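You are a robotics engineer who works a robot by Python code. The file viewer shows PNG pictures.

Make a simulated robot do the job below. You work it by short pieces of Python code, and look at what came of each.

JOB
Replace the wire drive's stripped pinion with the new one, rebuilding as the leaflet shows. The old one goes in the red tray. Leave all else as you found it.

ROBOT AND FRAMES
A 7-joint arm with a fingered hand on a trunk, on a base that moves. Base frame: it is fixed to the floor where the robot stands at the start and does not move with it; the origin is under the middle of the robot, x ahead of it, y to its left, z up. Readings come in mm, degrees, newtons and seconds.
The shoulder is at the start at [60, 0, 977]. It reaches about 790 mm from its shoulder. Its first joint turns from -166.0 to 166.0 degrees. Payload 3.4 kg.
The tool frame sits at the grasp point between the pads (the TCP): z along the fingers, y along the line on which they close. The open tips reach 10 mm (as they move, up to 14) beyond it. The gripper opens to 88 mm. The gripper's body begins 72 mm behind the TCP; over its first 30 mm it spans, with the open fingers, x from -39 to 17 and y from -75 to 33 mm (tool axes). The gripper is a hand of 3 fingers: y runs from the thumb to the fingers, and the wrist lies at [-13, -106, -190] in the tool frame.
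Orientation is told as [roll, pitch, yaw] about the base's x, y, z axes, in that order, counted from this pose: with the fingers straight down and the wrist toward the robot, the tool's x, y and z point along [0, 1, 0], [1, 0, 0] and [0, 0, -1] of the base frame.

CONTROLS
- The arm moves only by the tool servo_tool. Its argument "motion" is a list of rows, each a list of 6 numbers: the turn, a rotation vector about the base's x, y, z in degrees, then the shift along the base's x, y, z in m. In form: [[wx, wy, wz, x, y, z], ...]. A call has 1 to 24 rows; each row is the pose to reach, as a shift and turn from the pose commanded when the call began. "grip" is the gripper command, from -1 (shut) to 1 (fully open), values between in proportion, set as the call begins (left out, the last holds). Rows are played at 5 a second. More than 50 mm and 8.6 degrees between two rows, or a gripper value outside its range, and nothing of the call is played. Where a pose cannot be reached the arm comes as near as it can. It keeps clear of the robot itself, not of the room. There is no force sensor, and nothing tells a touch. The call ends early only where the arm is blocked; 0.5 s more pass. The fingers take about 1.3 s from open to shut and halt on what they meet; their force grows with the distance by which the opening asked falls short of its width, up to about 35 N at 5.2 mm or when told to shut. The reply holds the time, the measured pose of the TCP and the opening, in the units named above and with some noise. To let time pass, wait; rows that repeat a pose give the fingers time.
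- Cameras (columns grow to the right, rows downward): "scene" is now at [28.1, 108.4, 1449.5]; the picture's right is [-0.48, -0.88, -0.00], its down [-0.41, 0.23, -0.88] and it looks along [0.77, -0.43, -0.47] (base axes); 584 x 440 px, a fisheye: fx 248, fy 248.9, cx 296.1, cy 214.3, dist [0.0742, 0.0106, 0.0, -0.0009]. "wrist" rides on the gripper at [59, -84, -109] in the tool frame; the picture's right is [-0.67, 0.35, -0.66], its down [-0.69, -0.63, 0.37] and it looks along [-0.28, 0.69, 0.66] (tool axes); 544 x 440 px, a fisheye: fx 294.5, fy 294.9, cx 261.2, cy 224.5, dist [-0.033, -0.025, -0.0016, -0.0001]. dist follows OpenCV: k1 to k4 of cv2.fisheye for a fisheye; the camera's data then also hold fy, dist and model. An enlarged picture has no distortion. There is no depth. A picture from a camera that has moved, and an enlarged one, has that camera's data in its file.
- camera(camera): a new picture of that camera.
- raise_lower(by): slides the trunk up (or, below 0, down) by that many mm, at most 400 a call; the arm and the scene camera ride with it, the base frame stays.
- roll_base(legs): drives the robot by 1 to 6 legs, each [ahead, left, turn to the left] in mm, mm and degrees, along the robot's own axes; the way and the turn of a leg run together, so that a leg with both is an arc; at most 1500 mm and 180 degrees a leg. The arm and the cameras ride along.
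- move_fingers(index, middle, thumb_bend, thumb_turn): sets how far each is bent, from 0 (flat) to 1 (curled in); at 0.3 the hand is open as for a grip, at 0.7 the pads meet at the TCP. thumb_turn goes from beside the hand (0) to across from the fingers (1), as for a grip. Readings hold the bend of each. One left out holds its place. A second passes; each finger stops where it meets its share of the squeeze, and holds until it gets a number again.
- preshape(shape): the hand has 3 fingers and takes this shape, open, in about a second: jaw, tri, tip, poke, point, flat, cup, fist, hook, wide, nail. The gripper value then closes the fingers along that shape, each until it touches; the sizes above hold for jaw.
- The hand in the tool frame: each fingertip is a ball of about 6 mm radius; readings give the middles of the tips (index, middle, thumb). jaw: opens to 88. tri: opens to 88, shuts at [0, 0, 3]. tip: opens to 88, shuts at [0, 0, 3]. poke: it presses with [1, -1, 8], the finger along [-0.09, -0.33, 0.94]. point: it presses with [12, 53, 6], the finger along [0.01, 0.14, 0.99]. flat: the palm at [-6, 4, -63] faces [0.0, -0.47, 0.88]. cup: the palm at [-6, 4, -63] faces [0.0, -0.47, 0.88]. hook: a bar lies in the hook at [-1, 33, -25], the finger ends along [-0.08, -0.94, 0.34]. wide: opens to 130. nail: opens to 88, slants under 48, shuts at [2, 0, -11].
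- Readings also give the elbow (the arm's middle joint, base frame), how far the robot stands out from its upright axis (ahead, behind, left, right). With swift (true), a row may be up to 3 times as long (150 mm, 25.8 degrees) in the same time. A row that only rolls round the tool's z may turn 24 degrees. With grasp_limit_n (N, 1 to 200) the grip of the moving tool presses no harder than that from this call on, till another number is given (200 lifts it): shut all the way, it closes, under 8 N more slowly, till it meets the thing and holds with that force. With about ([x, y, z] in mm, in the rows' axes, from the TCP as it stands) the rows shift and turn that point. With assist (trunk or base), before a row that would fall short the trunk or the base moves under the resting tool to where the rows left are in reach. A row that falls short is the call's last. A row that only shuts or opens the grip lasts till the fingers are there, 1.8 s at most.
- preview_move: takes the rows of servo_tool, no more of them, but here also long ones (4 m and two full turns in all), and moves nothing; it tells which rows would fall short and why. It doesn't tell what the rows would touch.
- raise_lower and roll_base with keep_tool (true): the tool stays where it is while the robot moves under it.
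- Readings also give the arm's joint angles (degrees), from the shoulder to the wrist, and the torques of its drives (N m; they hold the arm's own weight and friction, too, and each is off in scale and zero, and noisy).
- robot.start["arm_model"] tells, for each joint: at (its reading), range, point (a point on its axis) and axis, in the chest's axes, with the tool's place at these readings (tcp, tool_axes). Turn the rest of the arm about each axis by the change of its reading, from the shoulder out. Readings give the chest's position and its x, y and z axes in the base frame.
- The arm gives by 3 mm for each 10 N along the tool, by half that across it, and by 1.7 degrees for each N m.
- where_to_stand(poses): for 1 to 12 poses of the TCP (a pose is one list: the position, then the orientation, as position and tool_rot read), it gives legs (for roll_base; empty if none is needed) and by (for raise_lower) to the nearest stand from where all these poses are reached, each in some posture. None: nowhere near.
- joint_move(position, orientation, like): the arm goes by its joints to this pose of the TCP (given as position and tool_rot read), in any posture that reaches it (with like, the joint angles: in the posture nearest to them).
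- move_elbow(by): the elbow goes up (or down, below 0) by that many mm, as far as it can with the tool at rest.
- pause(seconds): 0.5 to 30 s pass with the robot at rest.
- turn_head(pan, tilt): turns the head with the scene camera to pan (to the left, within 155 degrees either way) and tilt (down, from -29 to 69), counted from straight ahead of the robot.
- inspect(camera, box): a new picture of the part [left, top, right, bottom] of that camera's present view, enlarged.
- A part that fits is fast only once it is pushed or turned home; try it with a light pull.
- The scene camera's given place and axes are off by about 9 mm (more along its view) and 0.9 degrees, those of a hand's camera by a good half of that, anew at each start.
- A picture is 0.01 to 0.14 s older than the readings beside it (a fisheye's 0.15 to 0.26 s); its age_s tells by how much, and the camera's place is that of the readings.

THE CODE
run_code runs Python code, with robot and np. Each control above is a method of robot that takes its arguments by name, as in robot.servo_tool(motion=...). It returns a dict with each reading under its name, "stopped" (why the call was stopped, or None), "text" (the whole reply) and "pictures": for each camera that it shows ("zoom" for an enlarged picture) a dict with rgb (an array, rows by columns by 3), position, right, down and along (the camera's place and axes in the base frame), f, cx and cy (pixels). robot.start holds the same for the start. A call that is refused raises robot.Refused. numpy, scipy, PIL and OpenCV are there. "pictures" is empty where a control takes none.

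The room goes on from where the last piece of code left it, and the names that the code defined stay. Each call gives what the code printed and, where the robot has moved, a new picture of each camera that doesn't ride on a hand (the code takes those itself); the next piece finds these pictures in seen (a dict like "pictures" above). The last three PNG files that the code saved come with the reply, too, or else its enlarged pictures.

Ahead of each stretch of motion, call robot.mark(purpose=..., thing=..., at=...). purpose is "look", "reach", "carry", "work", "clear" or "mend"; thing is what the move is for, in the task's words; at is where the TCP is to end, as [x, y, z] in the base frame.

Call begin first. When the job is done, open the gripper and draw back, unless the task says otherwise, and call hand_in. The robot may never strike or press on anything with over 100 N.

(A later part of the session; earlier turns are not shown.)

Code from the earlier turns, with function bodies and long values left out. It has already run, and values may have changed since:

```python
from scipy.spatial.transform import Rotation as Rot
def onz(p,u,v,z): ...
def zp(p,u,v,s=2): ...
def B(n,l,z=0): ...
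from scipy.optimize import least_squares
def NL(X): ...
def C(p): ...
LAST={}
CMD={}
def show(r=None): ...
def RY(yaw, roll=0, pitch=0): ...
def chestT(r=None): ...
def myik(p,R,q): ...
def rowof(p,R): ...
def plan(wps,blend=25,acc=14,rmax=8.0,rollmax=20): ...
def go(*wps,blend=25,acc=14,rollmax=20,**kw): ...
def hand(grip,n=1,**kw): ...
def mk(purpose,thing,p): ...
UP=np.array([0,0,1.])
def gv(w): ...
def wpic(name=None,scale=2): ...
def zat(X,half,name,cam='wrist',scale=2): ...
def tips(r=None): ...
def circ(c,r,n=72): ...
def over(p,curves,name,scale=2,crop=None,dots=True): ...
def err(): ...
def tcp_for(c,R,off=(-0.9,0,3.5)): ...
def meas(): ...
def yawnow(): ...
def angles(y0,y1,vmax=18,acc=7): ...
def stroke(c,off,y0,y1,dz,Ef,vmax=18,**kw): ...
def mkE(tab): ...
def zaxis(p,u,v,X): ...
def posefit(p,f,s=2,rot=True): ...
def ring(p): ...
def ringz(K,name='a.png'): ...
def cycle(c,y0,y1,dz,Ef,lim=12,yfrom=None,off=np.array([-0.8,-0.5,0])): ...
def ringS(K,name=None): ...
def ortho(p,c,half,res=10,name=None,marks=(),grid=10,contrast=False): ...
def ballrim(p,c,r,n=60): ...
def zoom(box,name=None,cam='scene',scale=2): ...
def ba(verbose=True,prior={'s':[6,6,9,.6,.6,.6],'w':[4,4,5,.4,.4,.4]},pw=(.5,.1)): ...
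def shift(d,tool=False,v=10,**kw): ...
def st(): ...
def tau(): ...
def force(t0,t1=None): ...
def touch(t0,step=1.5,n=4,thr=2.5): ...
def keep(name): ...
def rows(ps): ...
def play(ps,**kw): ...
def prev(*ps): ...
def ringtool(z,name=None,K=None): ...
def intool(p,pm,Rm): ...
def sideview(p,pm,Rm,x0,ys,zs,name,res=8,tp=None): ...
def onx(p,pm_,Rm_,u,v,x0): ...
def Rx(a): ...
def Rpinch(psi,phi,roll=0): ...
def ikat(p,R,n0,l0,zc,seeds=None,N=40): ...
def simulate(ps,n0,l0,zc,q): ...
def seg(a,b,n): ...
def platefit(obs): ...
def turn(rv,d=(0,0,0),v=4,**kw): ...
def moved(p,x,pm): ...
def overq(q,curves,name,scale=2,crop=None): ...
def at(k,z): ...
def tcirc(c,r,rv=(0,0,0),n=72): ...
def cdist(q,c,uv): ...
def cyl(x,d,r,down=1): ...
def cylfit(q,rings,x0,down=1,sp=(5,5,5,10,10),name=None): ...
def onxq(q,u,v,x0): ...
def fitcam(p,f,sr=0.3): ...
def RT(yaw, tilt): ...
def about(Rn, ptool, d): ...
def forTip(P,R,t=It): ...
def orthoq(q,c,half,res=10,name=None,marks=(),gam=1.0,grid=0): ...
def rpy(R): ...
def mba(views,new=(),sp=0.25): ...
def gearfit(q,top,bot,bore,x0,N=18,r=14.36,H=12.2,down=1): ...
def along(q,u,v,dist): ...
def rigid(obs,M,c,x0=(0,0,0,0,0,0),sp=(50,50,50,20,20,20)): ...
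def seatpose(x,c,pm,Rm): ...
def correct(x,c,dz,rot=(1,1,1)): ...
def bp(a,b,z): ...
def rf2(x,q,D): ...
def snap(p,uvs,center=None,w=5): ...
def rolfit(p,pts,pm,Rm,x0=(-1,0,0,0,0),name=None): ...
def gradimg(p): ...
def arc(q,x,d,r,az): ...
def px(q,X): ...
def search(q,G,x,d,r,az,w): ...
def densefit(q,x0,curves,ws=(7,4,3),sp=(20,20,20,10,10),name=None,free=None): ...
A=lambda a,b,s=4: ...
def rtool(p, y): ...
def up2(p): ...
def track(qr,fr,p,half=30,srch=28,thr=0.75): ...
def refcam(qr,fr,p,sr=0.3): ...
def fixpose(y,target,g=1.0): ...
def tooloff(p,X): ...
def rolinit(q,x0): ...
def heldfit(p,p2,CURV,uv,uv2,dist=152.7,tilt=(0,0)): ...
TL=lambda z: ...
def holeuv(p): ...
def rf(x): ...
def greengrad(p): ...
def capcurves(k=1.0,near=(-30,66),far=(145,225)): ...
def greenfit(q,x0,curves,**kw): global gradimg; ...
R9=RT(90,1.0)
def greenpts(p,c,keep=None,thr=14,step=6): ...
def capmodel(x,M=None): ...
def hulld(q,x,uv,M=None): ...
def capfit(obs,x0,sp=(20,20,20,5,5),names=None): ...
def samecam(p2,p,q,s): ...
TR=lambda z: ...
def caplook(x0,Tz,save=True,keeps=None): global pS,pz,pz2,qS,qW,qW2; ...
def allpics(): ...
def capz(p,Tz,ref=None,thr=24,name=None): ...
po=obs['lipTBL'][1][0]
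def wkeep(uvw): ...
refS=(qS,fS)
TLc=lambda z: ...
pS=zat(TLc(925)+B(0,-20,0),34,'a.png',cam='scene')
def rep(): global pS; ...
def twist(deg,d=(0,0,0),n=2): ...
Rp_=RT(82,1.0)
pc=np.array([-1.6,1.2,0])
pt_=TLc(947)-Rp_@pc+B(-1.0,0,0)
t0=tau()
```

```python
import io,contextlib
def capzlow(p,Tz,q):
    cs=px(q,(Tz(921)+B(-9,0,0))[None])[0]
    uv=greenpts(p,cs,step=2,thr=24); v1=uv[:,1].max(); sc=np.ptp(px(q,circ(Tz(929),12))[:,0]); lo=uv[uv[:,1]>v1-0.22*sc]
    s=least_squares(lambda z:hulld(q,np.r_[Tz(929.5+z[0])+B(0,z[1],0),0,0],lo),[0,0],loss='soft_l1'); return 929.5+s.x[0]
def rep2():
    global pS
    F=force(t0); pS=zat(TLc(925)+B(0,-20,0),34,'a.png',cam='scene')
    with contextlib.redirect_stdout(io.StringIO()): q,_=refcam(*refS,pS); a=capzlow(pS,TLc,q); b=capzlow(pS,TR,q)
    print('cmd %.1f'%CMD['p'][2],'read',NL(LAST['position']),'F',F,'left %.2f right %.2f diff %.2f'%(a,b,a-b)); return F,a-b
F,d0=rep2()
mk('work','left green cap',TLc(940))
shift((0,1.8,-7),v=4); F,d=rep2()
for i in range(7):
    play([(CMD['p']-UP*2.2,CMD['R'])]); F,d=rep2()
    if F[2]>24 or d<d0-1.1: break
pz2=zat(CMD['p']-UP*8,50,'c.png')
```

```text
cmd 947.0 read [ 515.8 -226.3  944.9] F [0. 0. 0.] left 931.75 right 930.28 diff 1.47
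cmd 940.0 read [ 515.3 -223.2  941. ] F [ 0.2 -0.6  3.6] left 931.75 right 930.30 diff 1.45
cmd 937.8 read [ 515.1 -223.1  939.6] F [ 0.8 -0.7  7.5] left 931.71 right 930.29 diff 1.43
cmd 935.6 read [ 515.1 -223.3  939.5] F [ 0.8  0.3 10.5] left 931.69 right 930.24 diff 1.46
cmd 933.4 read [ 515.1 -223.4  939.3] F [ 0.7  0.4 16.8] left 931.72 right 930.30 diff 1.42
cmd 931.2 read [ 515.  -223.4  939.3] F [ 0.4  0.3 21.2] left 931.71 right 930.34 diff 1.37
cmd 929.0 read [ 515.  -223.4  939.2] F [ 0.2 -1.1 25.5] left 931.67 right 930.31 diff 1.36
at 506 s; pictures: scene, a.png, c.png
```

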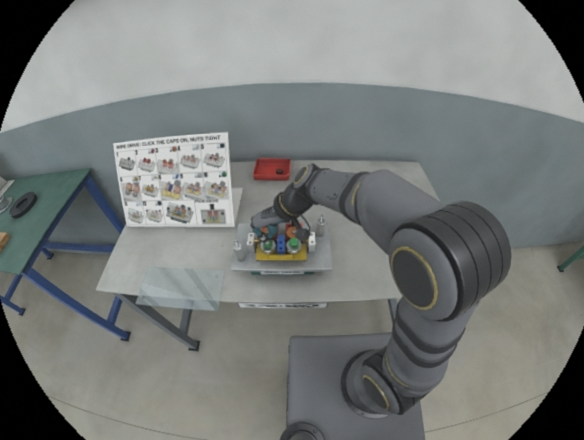

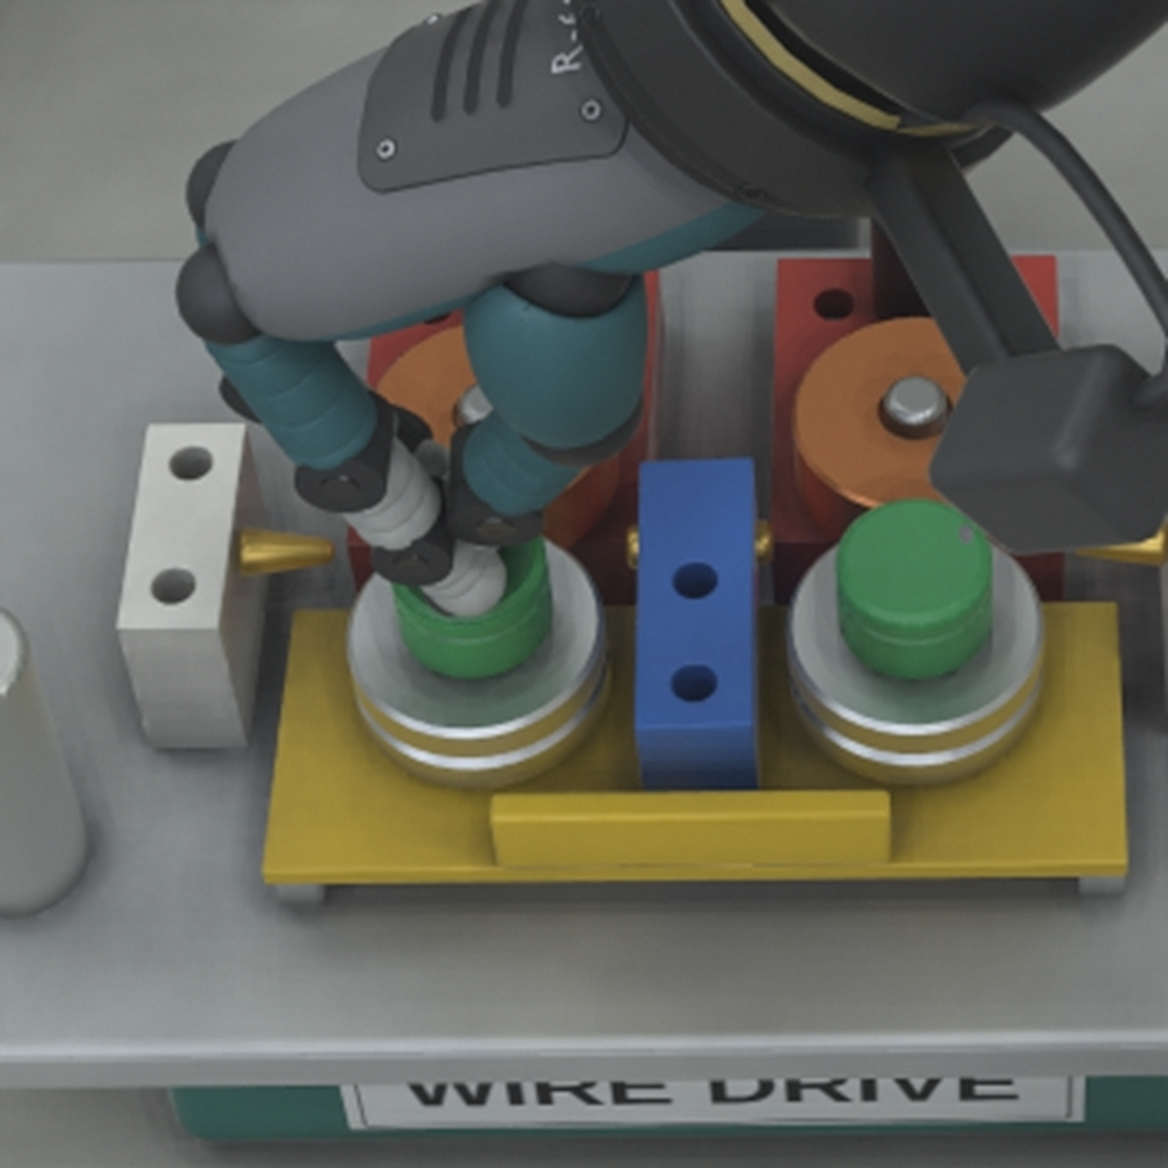

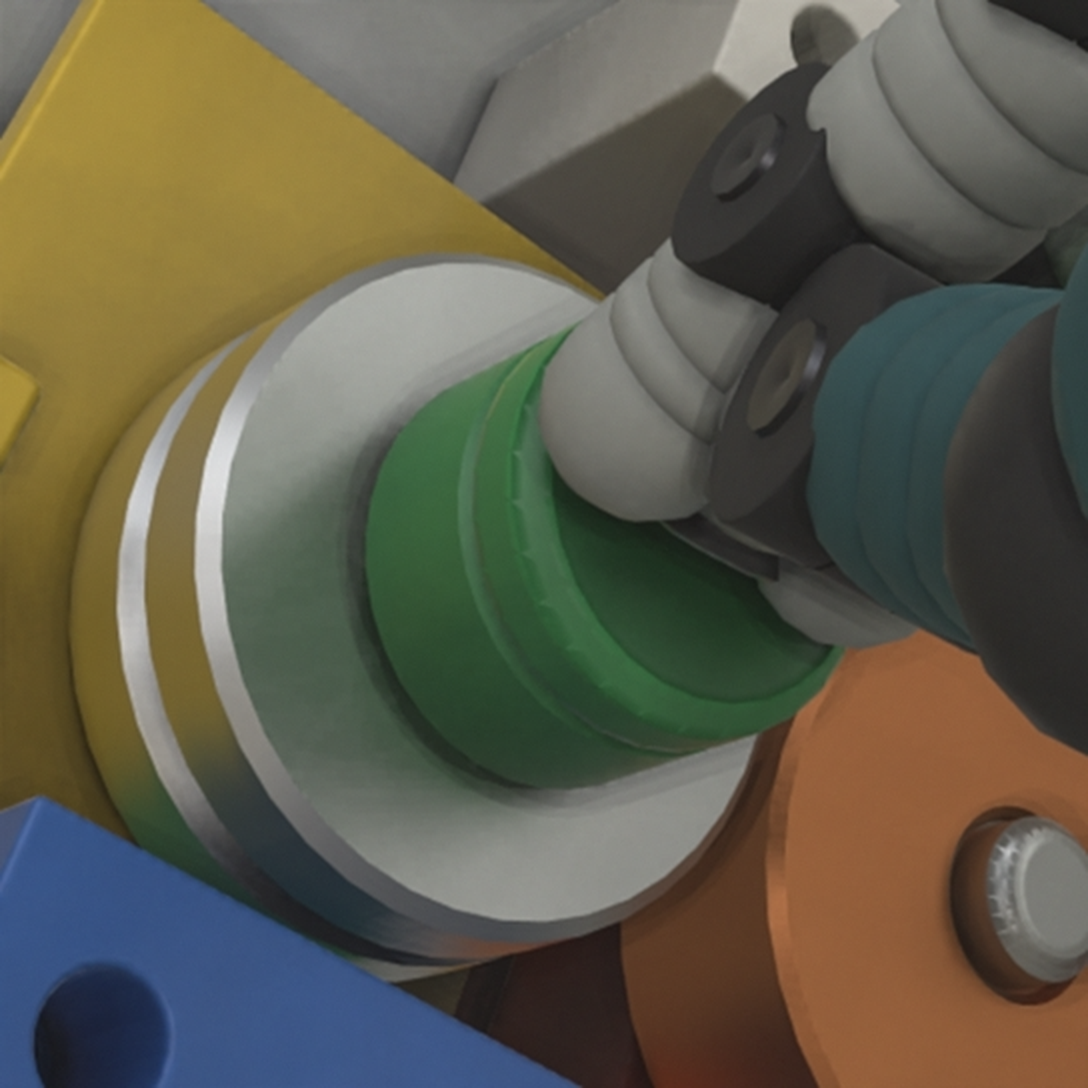

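```python
q2=C(pz2)
CR=[(0,19.02,A(-110,100)),(1.03,20,A(-60,55))]
x0=np.r_[onz(*zp(q2,505,595),912.7),0,0]
# rough start from hand-picked points on the roller's top edge
tp_=[(222,570),(235,440),(290,335),(380,275),(460,263),(245,700),(310,810),(400,885),(520,921),(640,898),(715,830)]
s=least_squares(lambda x:cdist(q2,circ(x,19.02,144),tp_),x0[:3]); print(NL(s.x),s.fun.round(1))
yr=densefit(q2,np.r_[s.x,0,0],CR,ws=(5,4,3),sp=(5,5,5,.3,.3),name='b.png')
uvw=greenpts(pz2,(430,560),thr=24); uvw=uvw[((uvw[:,0]<540)&(uvw[:,1]<480))|(uvw[:,0]<480)|(uvw[:,1]>665)]
x=capfit([(q2,uvw,1)],np.r_[yr[:3]+UP*17.5,0,0],sp=(5,5,5,3,3),names=['c.png']); print('cap top - roller top',NL(x[:3]-yr[:3]),x[3:]-yr[3:])
x=capfit([(q2,uvw,1)],np.r_[yr[:3]+UP*17.5,0,0],sp=(.1,.1,5,.01,.01)); print('cap top - roller top',NL(x[:3]-yr[:3]))
# the same for the caps as found
qo=C(po)
for c_,r_,nm in [((415,320),(378,365),'L'),((860,670),(790,690),'R')]:
    tp_={'L':[(203,360),(240,262),(330,218),(240,465),(340,506),(450,492),(548,380)],'R':[(663,690),(695,598),(780,550),(690,780),(780,835),(870,810)]}[nm]
    s=least_squares(lambda x:cdist(qo,circ(x,19.02,144),tp_),at('cap'+nm,912.7))
    yo=densefit(qo,np.r_[s.x,0,0],[(0,19.02,A(-100,100)),(1.03,20,A(-50,50))],ws=(5,4,3),sp=(5,5,5,.3,.3))
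    uv=greenpts(po,c_,thr=24,step=3); x=capfit([(qo,uv,1)],np.r_[yo[:3]+UP*17.5,0,0],sp=(.1,.1,5,.01,.01)); print(nm,'as found: cap top - roller top',NL(x[:3]-yo[:3]))
```

```text
[ 517.7 -224.1  914.2] [-3.   0.1  3.3  0.3 -2.9  2.   1.2 -1.2 -2.8  2.   1. ]
top NL [518.29, -223.43, 912.94] tilt [-0.09, 0.12] free [] sd [0.06, 0.03, 0.11, 0.18, 0.14] rms 0.36
cap top NL [520.64, -220.9, 925.15] tilt [3.62, -2.16] sd [0.22, 0.13, 0.3, 0.86, 0.54] med [12.45]
cap top - roller top [ 2.4  2.5 12.2] [ 3.7 -2.3]
cap top NL [521.41, -220.37, 924.23] tilt [2.9, -0.0] sd [0.19, 0.11, 0.36, 0.73, 0.01] med [11.71]
cap top - roller top [ 3.1  3.1 11.3]
top NL [513.16, -228.74, 919.07] tilt [0.03, 0.05] free [] sd [0.09, 0.02, 0.32, 0.26, 0.3] rms 0.24
cap top NL [513.77, -228.65, 934.39] tilt [0.0, 0.0] sd [0.06, 0.01, 0.14, 0.01, 0.01] med [0.28]
L as found: cap top - roller top [ 0.6  0.1 15.3]
top NL [514.33, -296.84, 918.94] tilt [0.04, 0.06] free [] sd [0.08, 0.11, 0.37, 0.27, 0.29] rms 0.33
cap top NL [514.92, -297.25, 934.35] tilt [-0.0, 0.0] sd [0.05, 0.07, 0.17, 0.01, 0.01] med [0.19]
R as found: cap top - roller top [ 0.6 -0.4 15.4]
at 506 s; pictures: b.png, c.png
```

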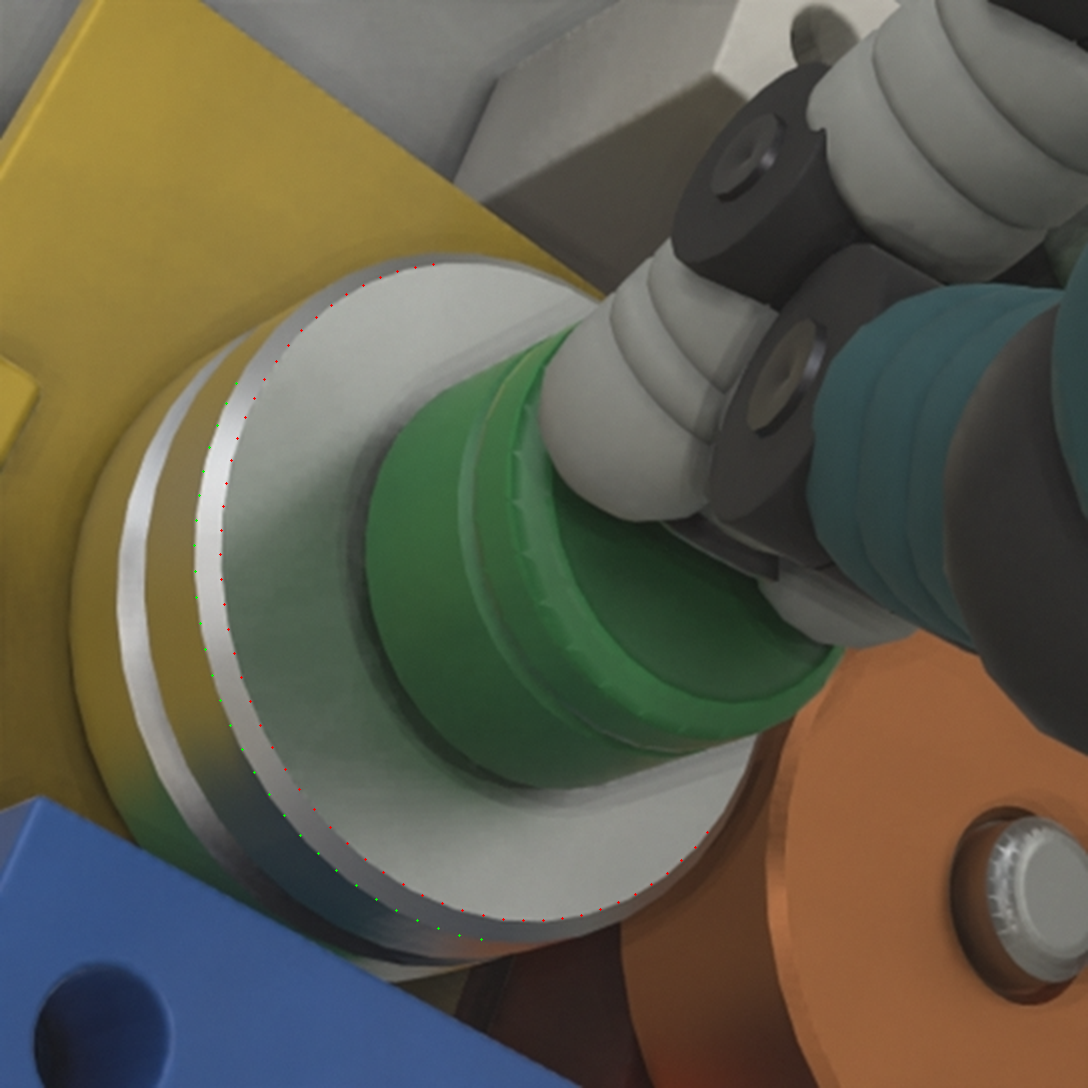

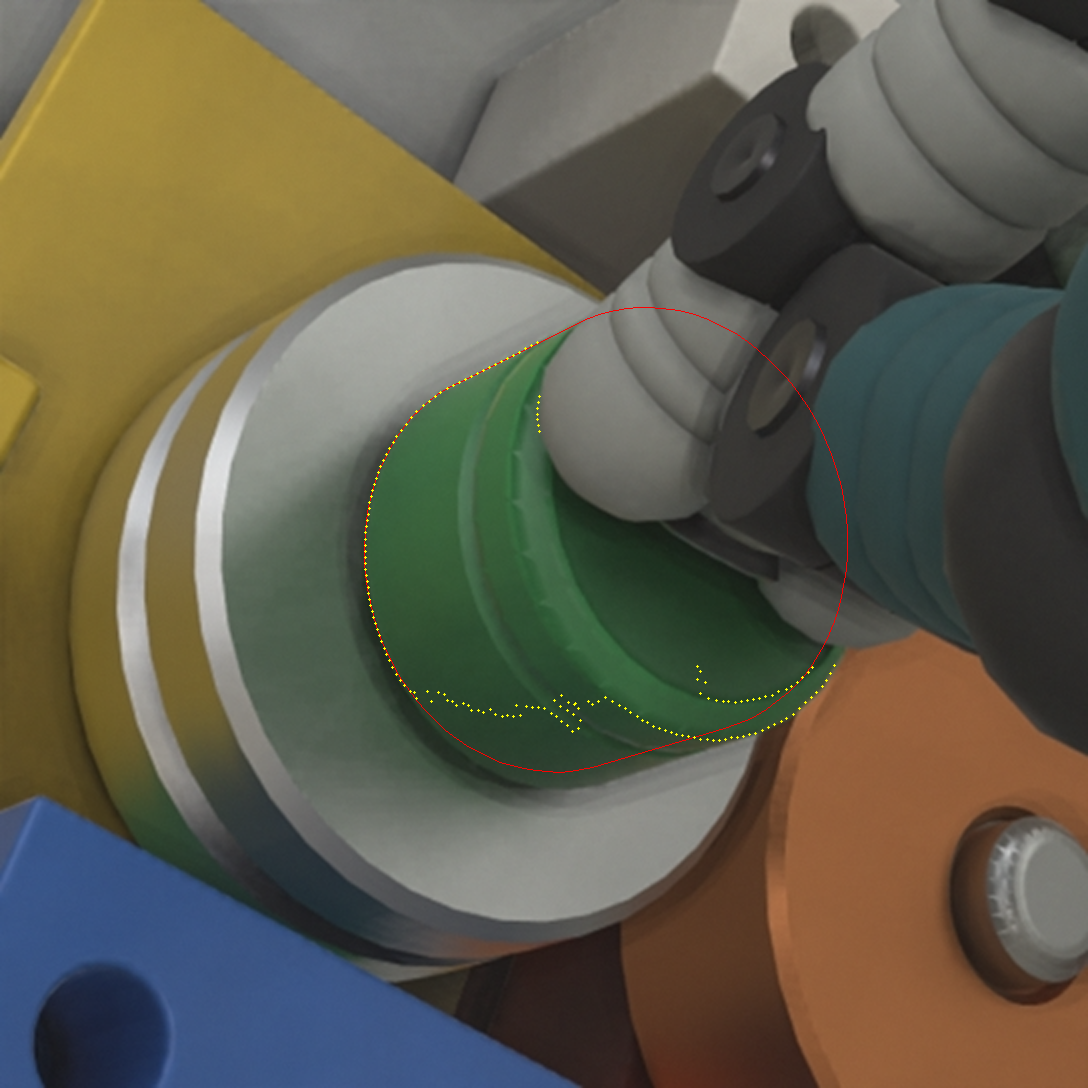

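```python
uvw=greenpts(pz2,(430,560),thr=24); uvw=uvw[((uvw[:,0]<535)&(uvw[:,1]<480))|(uvw[:,0]<400)]
ex=np.array([(440,727),(470,758),(520,783),(570,787),(620,776),(680,757),(740,741),(790,718),(820,690),(838,655)]*3,float)
uv=np.vstack([uvw,ex])
x=capfit([(q2,uv,1)],np.r_[yr[:3]+UP*17.5,0,0],sp=(5,5,5,3,3),names=['c.png']); print('cap top - roller top',NL(x[:3]-yr[:3]),x[3:]-yr[3:])
def zonly(q,uv,base):
    s=least_squares(lambda z:hulld(q,np.r_[base+UP*z[0],0,0],uv),[17.],loss='soft_l1'); return round(s.x[0],2),round(float(np.sqrt(np.mean(s.fun**2))),2)
print('now L',zonly(q2,uv,yr[:3]))
for c_,nm in [((415,320),'L'),((860,670),'R')]:
    tp_={'L':[(203,360),(240,262),(330,218),(240,465),(340,506),(450,492),(548,380)],'R':[(663,690),(695,598),(780,550),(690,780),(780,835),(870,810)]}[nm]
    s=least_squares(lambda x:cdist(qo,circ(x,19.02,144),tp_),at('cap'+nm,912.7))
    yo=densefit(qo,np.r_[s.x,0,0],[(0,19.02,A(-100,100)),(1.03,20,A(-50,50))],ws=(5,4,3),sp=(5,5,5,.3,.3))
    print('found',nm,zonly(qo,greenpts(po,c_,thr=24,step=3),yo[:3]))
```

```text
cap top NL [518.87, -223.62, 930.47] tilt [0.38, 0.41] sd [0.17, 0.09, 0.19, 0.48, 0.46] med [0.35]
cap top - roller top [ 0.6 -0.2 17.5] [0.5 0.3]
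now L (np.float64(18.09), 6.13)
top NL [513.16, -228.74, 919.07] tilt [0.03, 0.05] free [] sd [0.09, 0.02, 0.32, 0.26, 0.3] rms 0.24
found L (np.float64(16.75), 4.77)
top NL [514.33, -296.84, 918.94] tilt [0.04, 0.06] free [] sd [0.08, 0.11, 0.37, 0.27, 0.29] rms 0.33
found R (np.float64(16.79), 4.74)
at 506 s; pictures: c.png
```

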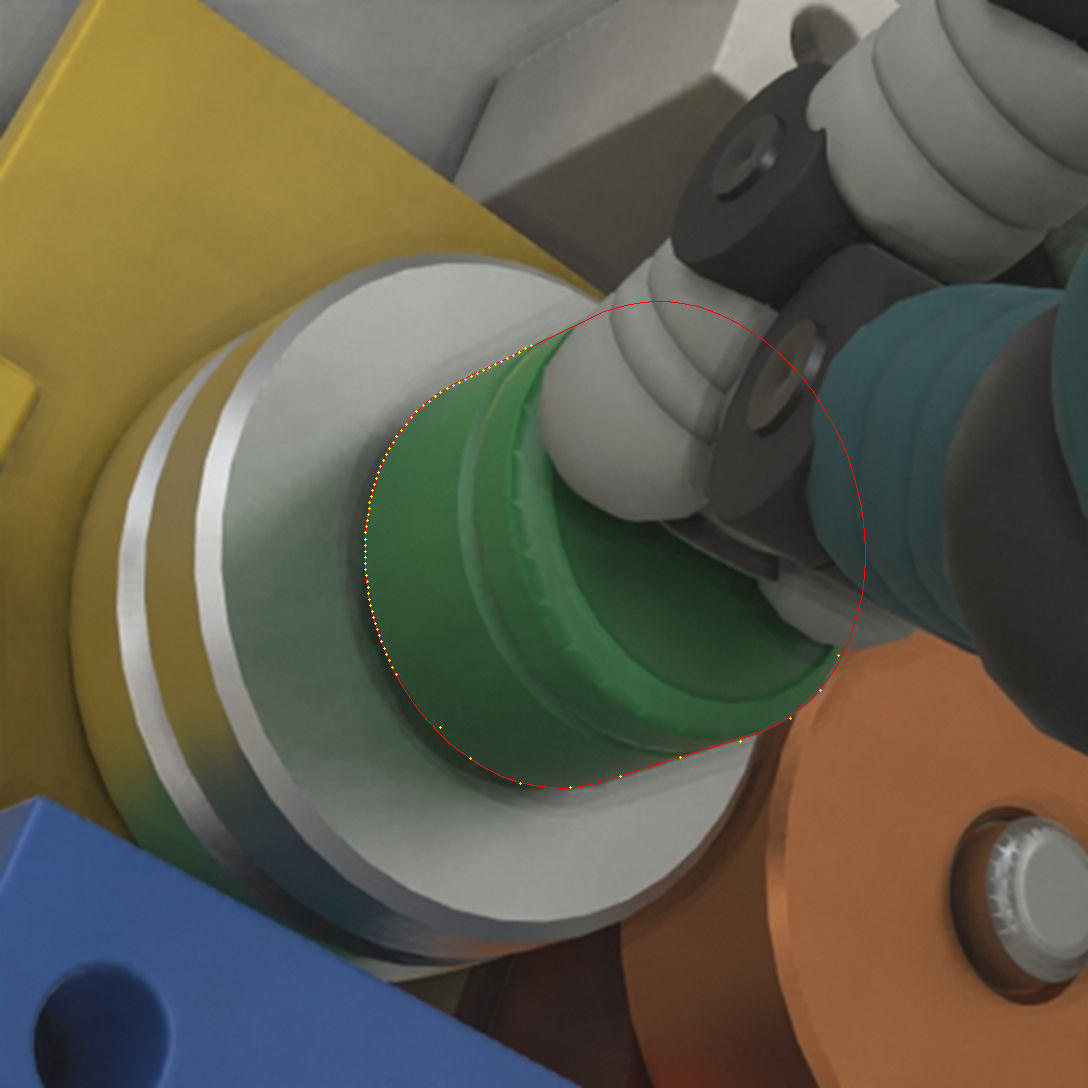

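```python
mk('mend','left green cap',TLc(929.5))
shift((0,0,17),v=8)
hand(gv(34),grasp_limit_n=14); st()
pz2=zat(TLc(925),50,'c.png'); q2=C(pz2)
uvw=greenpts(pz2,px(q2,TLc(929)[None])[0],thr=17)
v0=uvw[:,1].min(); uvw=uvw[(uvw[:,1]<v0+300)]
x=capfit([(q2,uvw,1)],np.r_[TLc(930.5),0,0],sp=(5,5,5,.05,.05),names=['c.png']); to=tooloff(pz2,x[:3]); print(to)
```

```text
t 508.6 stop None NL [516.48, -222.48, 944.2] rot [0.2, -1.0, 63.8] err [0.43, 0.33, -1.78] w 33.2 q [-29.1, 8.2, -6.7, 114.1, 47.9, 47.6, -90.1] chest z 1016.6
   tips [[4.3, 22.7, 2.6], [-8.8, 22.6, 3.2], [0.3, -22.8, 1.2]] tau [0.45, -6.13, 0.03, -4.71, 0.4, 0.05, 0.06]
cap top NL [519.74, -224.89, 929.79] tilt [-0.69, 0.02] sd [0.07, 0.06, 0.11, 0.27, 0.06] med [0.41]
[-4.5  0.6 14.6]
at 509 s; pictures: scene, c.png
```

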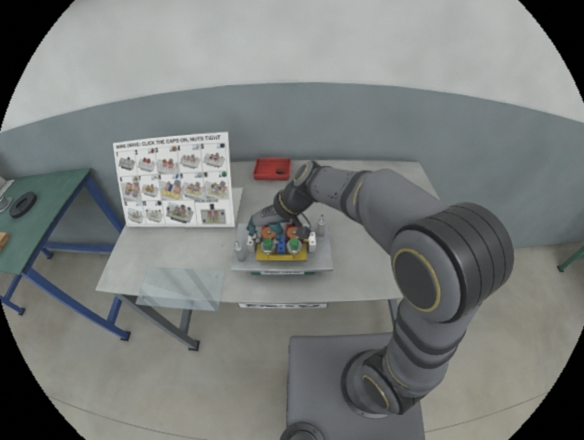

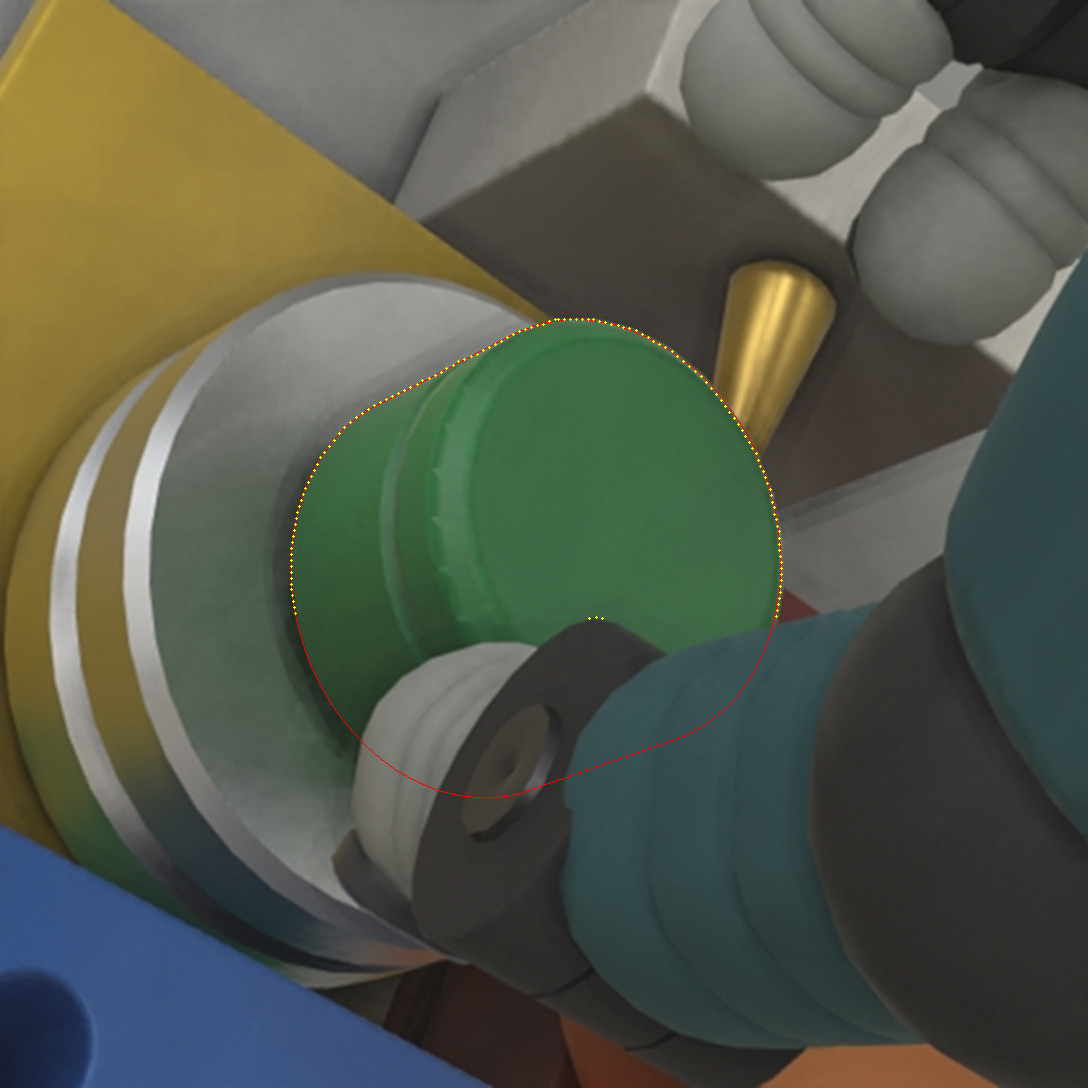

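```python
ctop=CMD['p']+CMD['R']@to
go((ctop-R9@np.array([-2.9,0.8,-1.2]),R9,8))
t0=tau(); hand(gv(14),grasp_limit_n=14); F,d0=rep(); st()
for i in range(6):
    play([(CMD['p']+UP*1.2,CMD['R'])]); F,d=rep()
    if d>d0+1.2: break
```

```text
cmd 930.2 read [ 517.2 -225.1  929. ] F [-0.8 -0.8 -0.8] left 931.05 right 929.59 diff 1.47
t 511.0 stop None NL [517.23, -225.08, 929.0] rot [0.2, -0.9, 71.6] err [-0.44, -1.69, -1.2] w 19.3 q [-27.5, 12.8, -6.0, 111.3, 48.8, 51.7, -98.4] chest z 1016.6
   tips [[5.0, 13.0, 2.7], [-10.4, 14.3, 2.8], [0.7, -15.7, 2.2]] tau [0.15, -7.46, 0.03, -5.18, 0.58, -0.03, 0.1]
cmd 931.4 read [ 518.1 -224.4  930.1] F [-1.3 -0.3 -2.4] left 931.06 right 929.58 diff 1.48
cmd 932.6 read [ 517.6 -224.3  930.3] F [-0.7  0.3 -5.2] left 931.04 right 929.58 diff 1.46
cmd 933.8 read [ 517.8 -224.2  930.6] F [-2.  -2.  -6.3] left 931.01 right 929.51 diff 1.50
cmd 935.0 read [ 517.8 -223.7  935.8] F [ 0.3  0.2 -0. ] left 937.34 right 929.56 diff 7.78
at 514 s; pictures: scene, a.png
```

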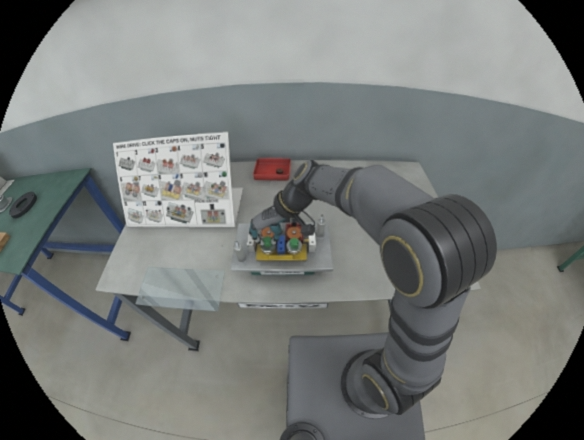

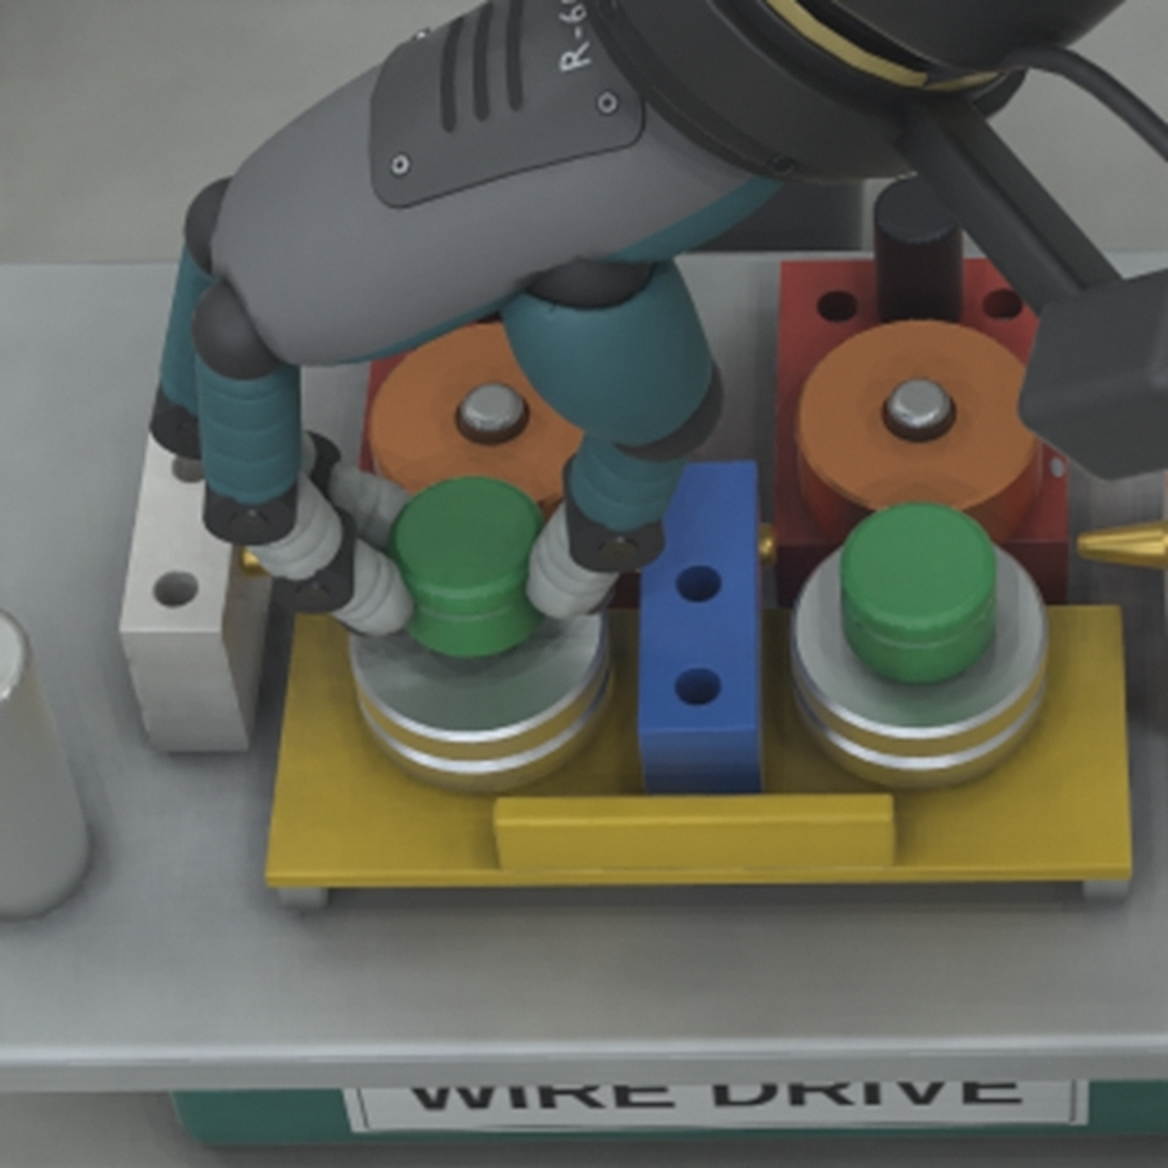

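```python
shift((0,0,9),v=5); st()
y=caplook(np.r_[TLc(946.3),0,0],TLc)
```

```text
t 514.5 stop None NL [516.13, -223.97, 942.9] rot [0.1, -0.9, 71.6] err [-1.55, -0.58, -1.1] w 18.3 q [-27.7, 11.4, -6.2, 110.2, 47.2, 53.4, -96.1] chest z 1016.6
   tips [[5.3, 11.6, 3.2], [-9.4, 14.3, 3.0], [-0.5, -16.5, 2.1]] tau [0.32, -7.13, -0.1, -4.98, 0.36, 0.18, 0.12]
cam [-0.57, 1.21, -0.61, -0.08, 0.28, -0.22] ['b1', 'b2', 'pL', 'rLL', 'rLR', 's1', 'yFL', 'lipTBL'] rms 1.46
cam [0.78, 0.12, -1.25, -0.16, 0.07, -0.18] ['wL1', 'pL', 'pR', 'rRL', 'rRR', 'b1', 'b2', 'yFL', 'yFR', 'yBL', 'yBR'] rms 0.38
cap top NL [521.1, -223.84, 944.52] tilt [-0.38, 4.94] sd [0.04, 0.04, 0.06, 0.22, 0.16] med [0.8, 1.47]
off [  2.3  -0.2 944.5]
at 515 s; pictures: scene, b.png, c.png, a.png
```

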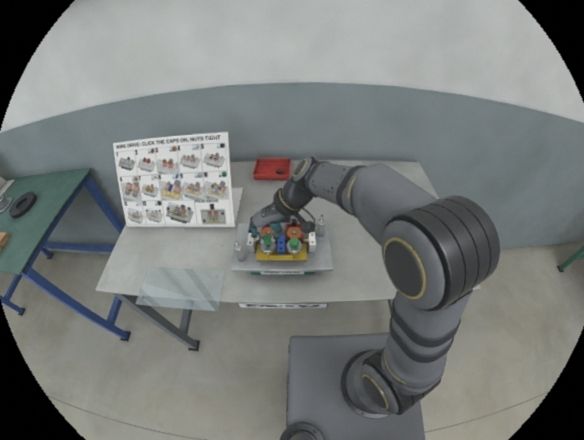

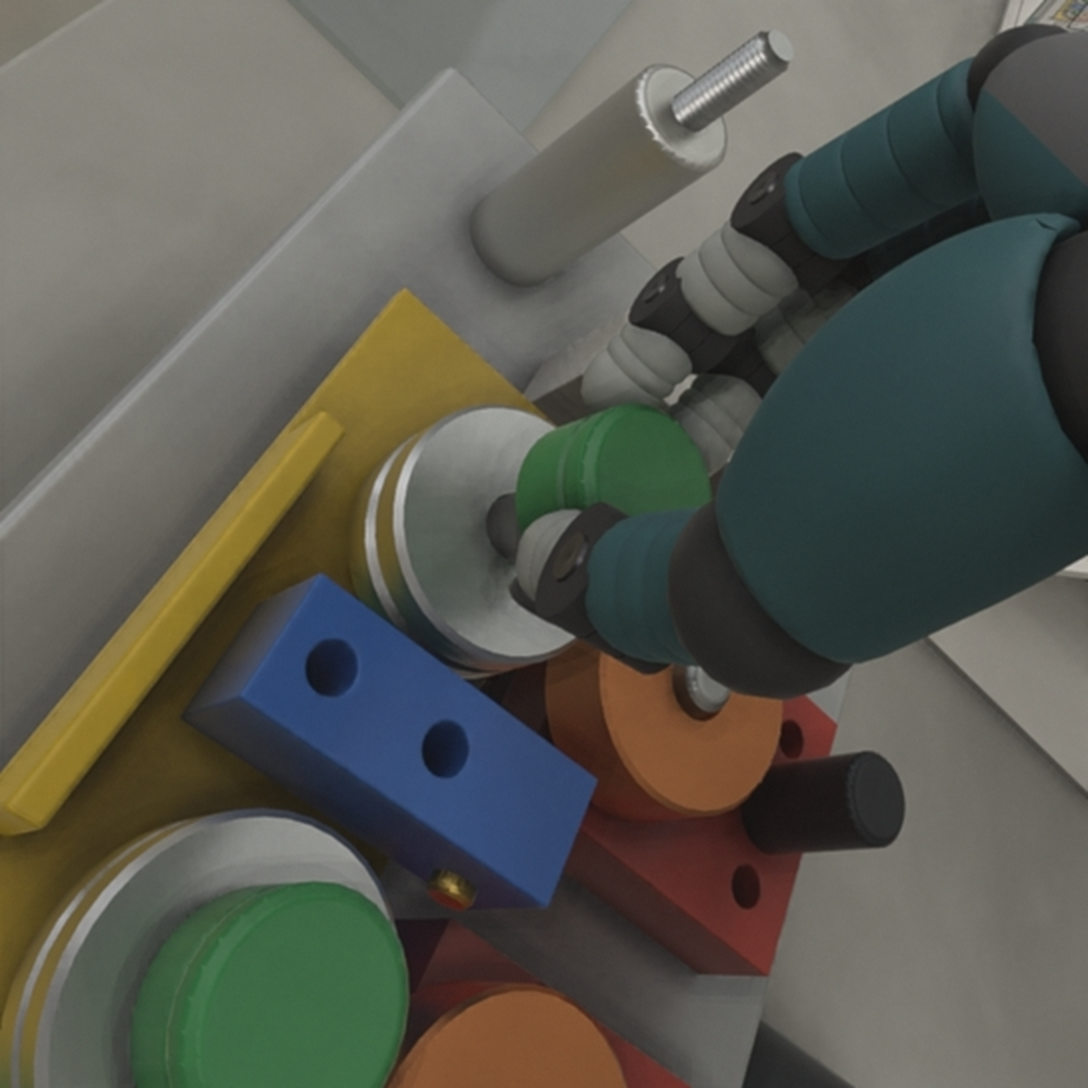

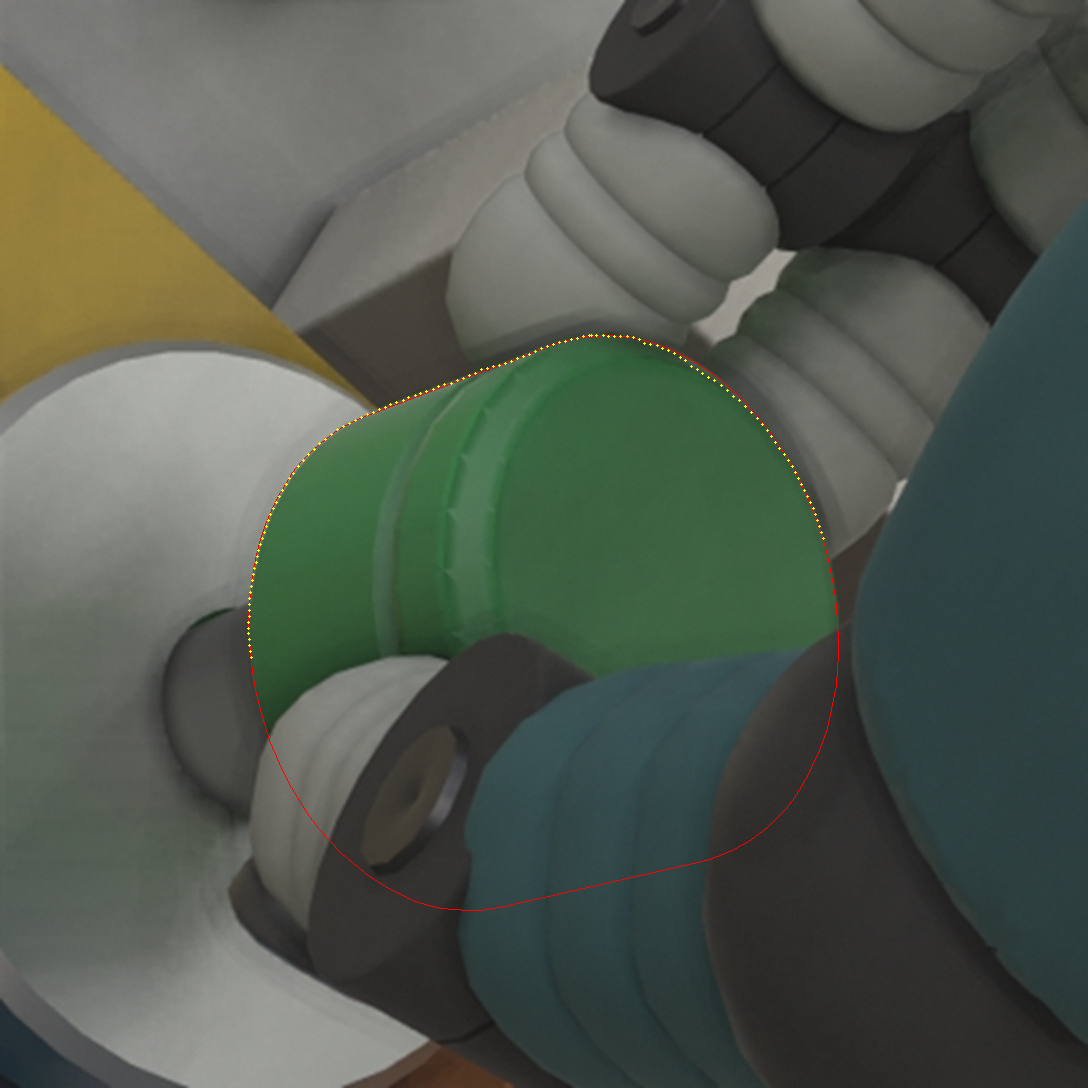

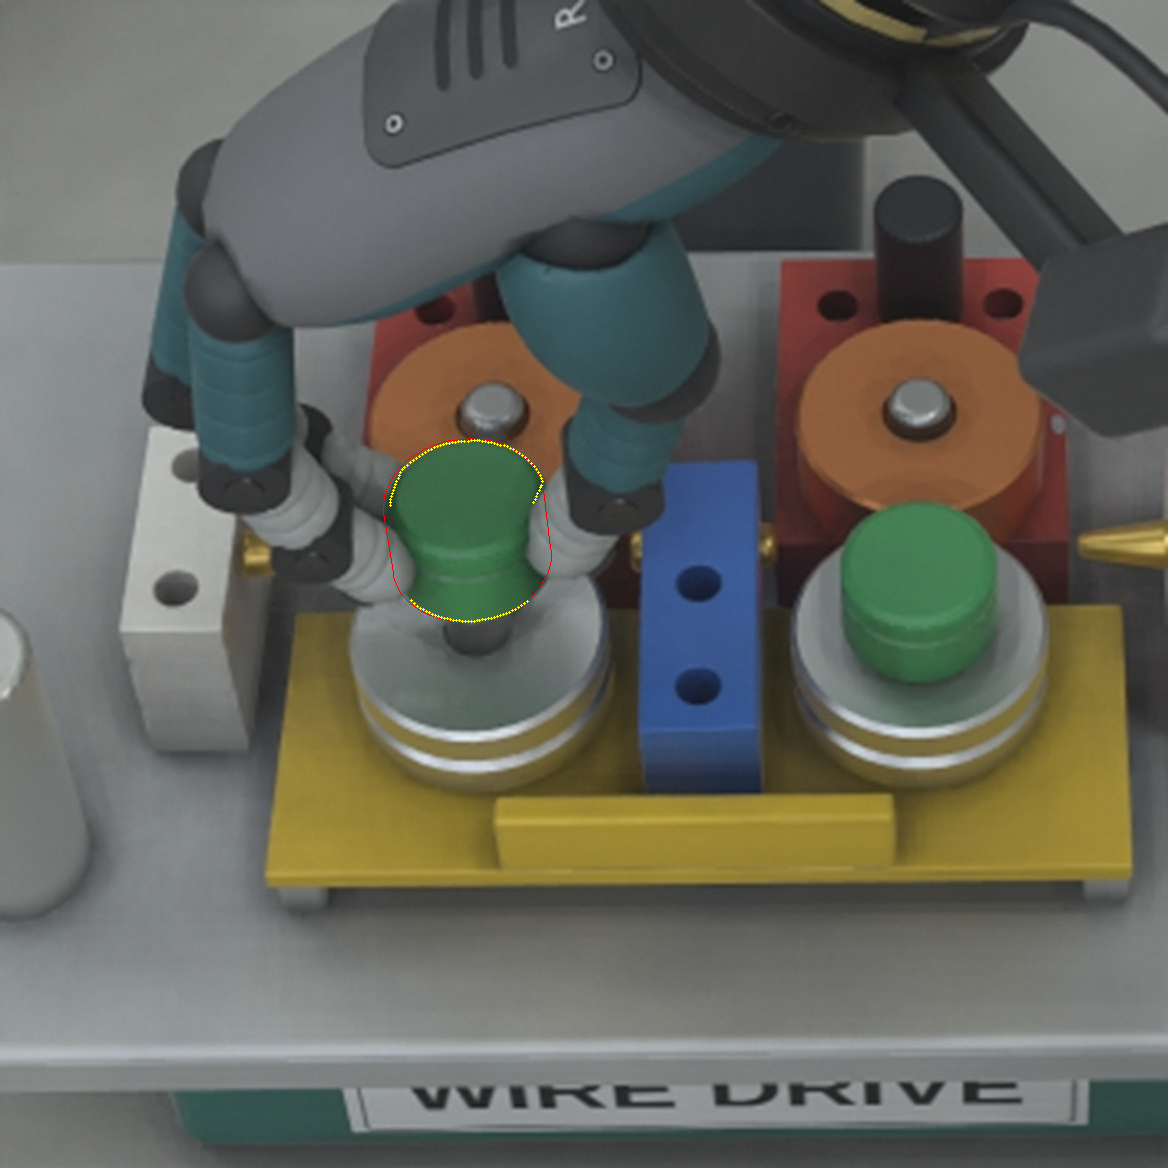

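```python
PTOP=np.array([-3.3,0.6,-0.8])
p_,R_=fixpose(y,TLc(940.2),g=0.95)
go((p_,R_,4)); st()
y=caplook(np.r_[TLc(940.2),0,0],TLc)
```

```text
t 515.7 stop None NL [515.75, -224.41, 938.6] rot [-4.6, -1.2, 71.6] err [0.3, -1.21, -0.81] w 17.3 q [-28.0, 8.7, -5.4, 114.8, 49.1, 47.7, -100.4] chest z 1016.6
   tips [[4.5, 12.3, 2.4], [-9.4, 14.3, 3.0], [0.9, -14.6, 2.5]] tau [0.05, -6.56, 0.28, -4.52, 0.47, 0.02, 0.04]
cam [-0.27, 0.99, -0.02, 0.14, 0.57, -0.14] ['b1', 'b2', 'pL', 'rLL', 'rLR', 's1', 'yFL', 'lipTBL'] rms 1.51
cam [0.94, 0.09, -1.32, -0.13, -0.01, -0.21] ['wL1', 'pL', 'pR', 'rRL', 'b1', 'b2', 'yFL', 'yFR', 'yBL', 'yBR'] rms 0.91
cap top NL [519.6, -223.51, 940.31] tilt [-0.01, 2.53] sd [0.04, 0.03, 0.06, 0.22, 0.18] med [0.89, 1.08]
off [  0.8   0.1 940.3]
at 516 s; pictures: scene, b.png, c.png, a.png
```

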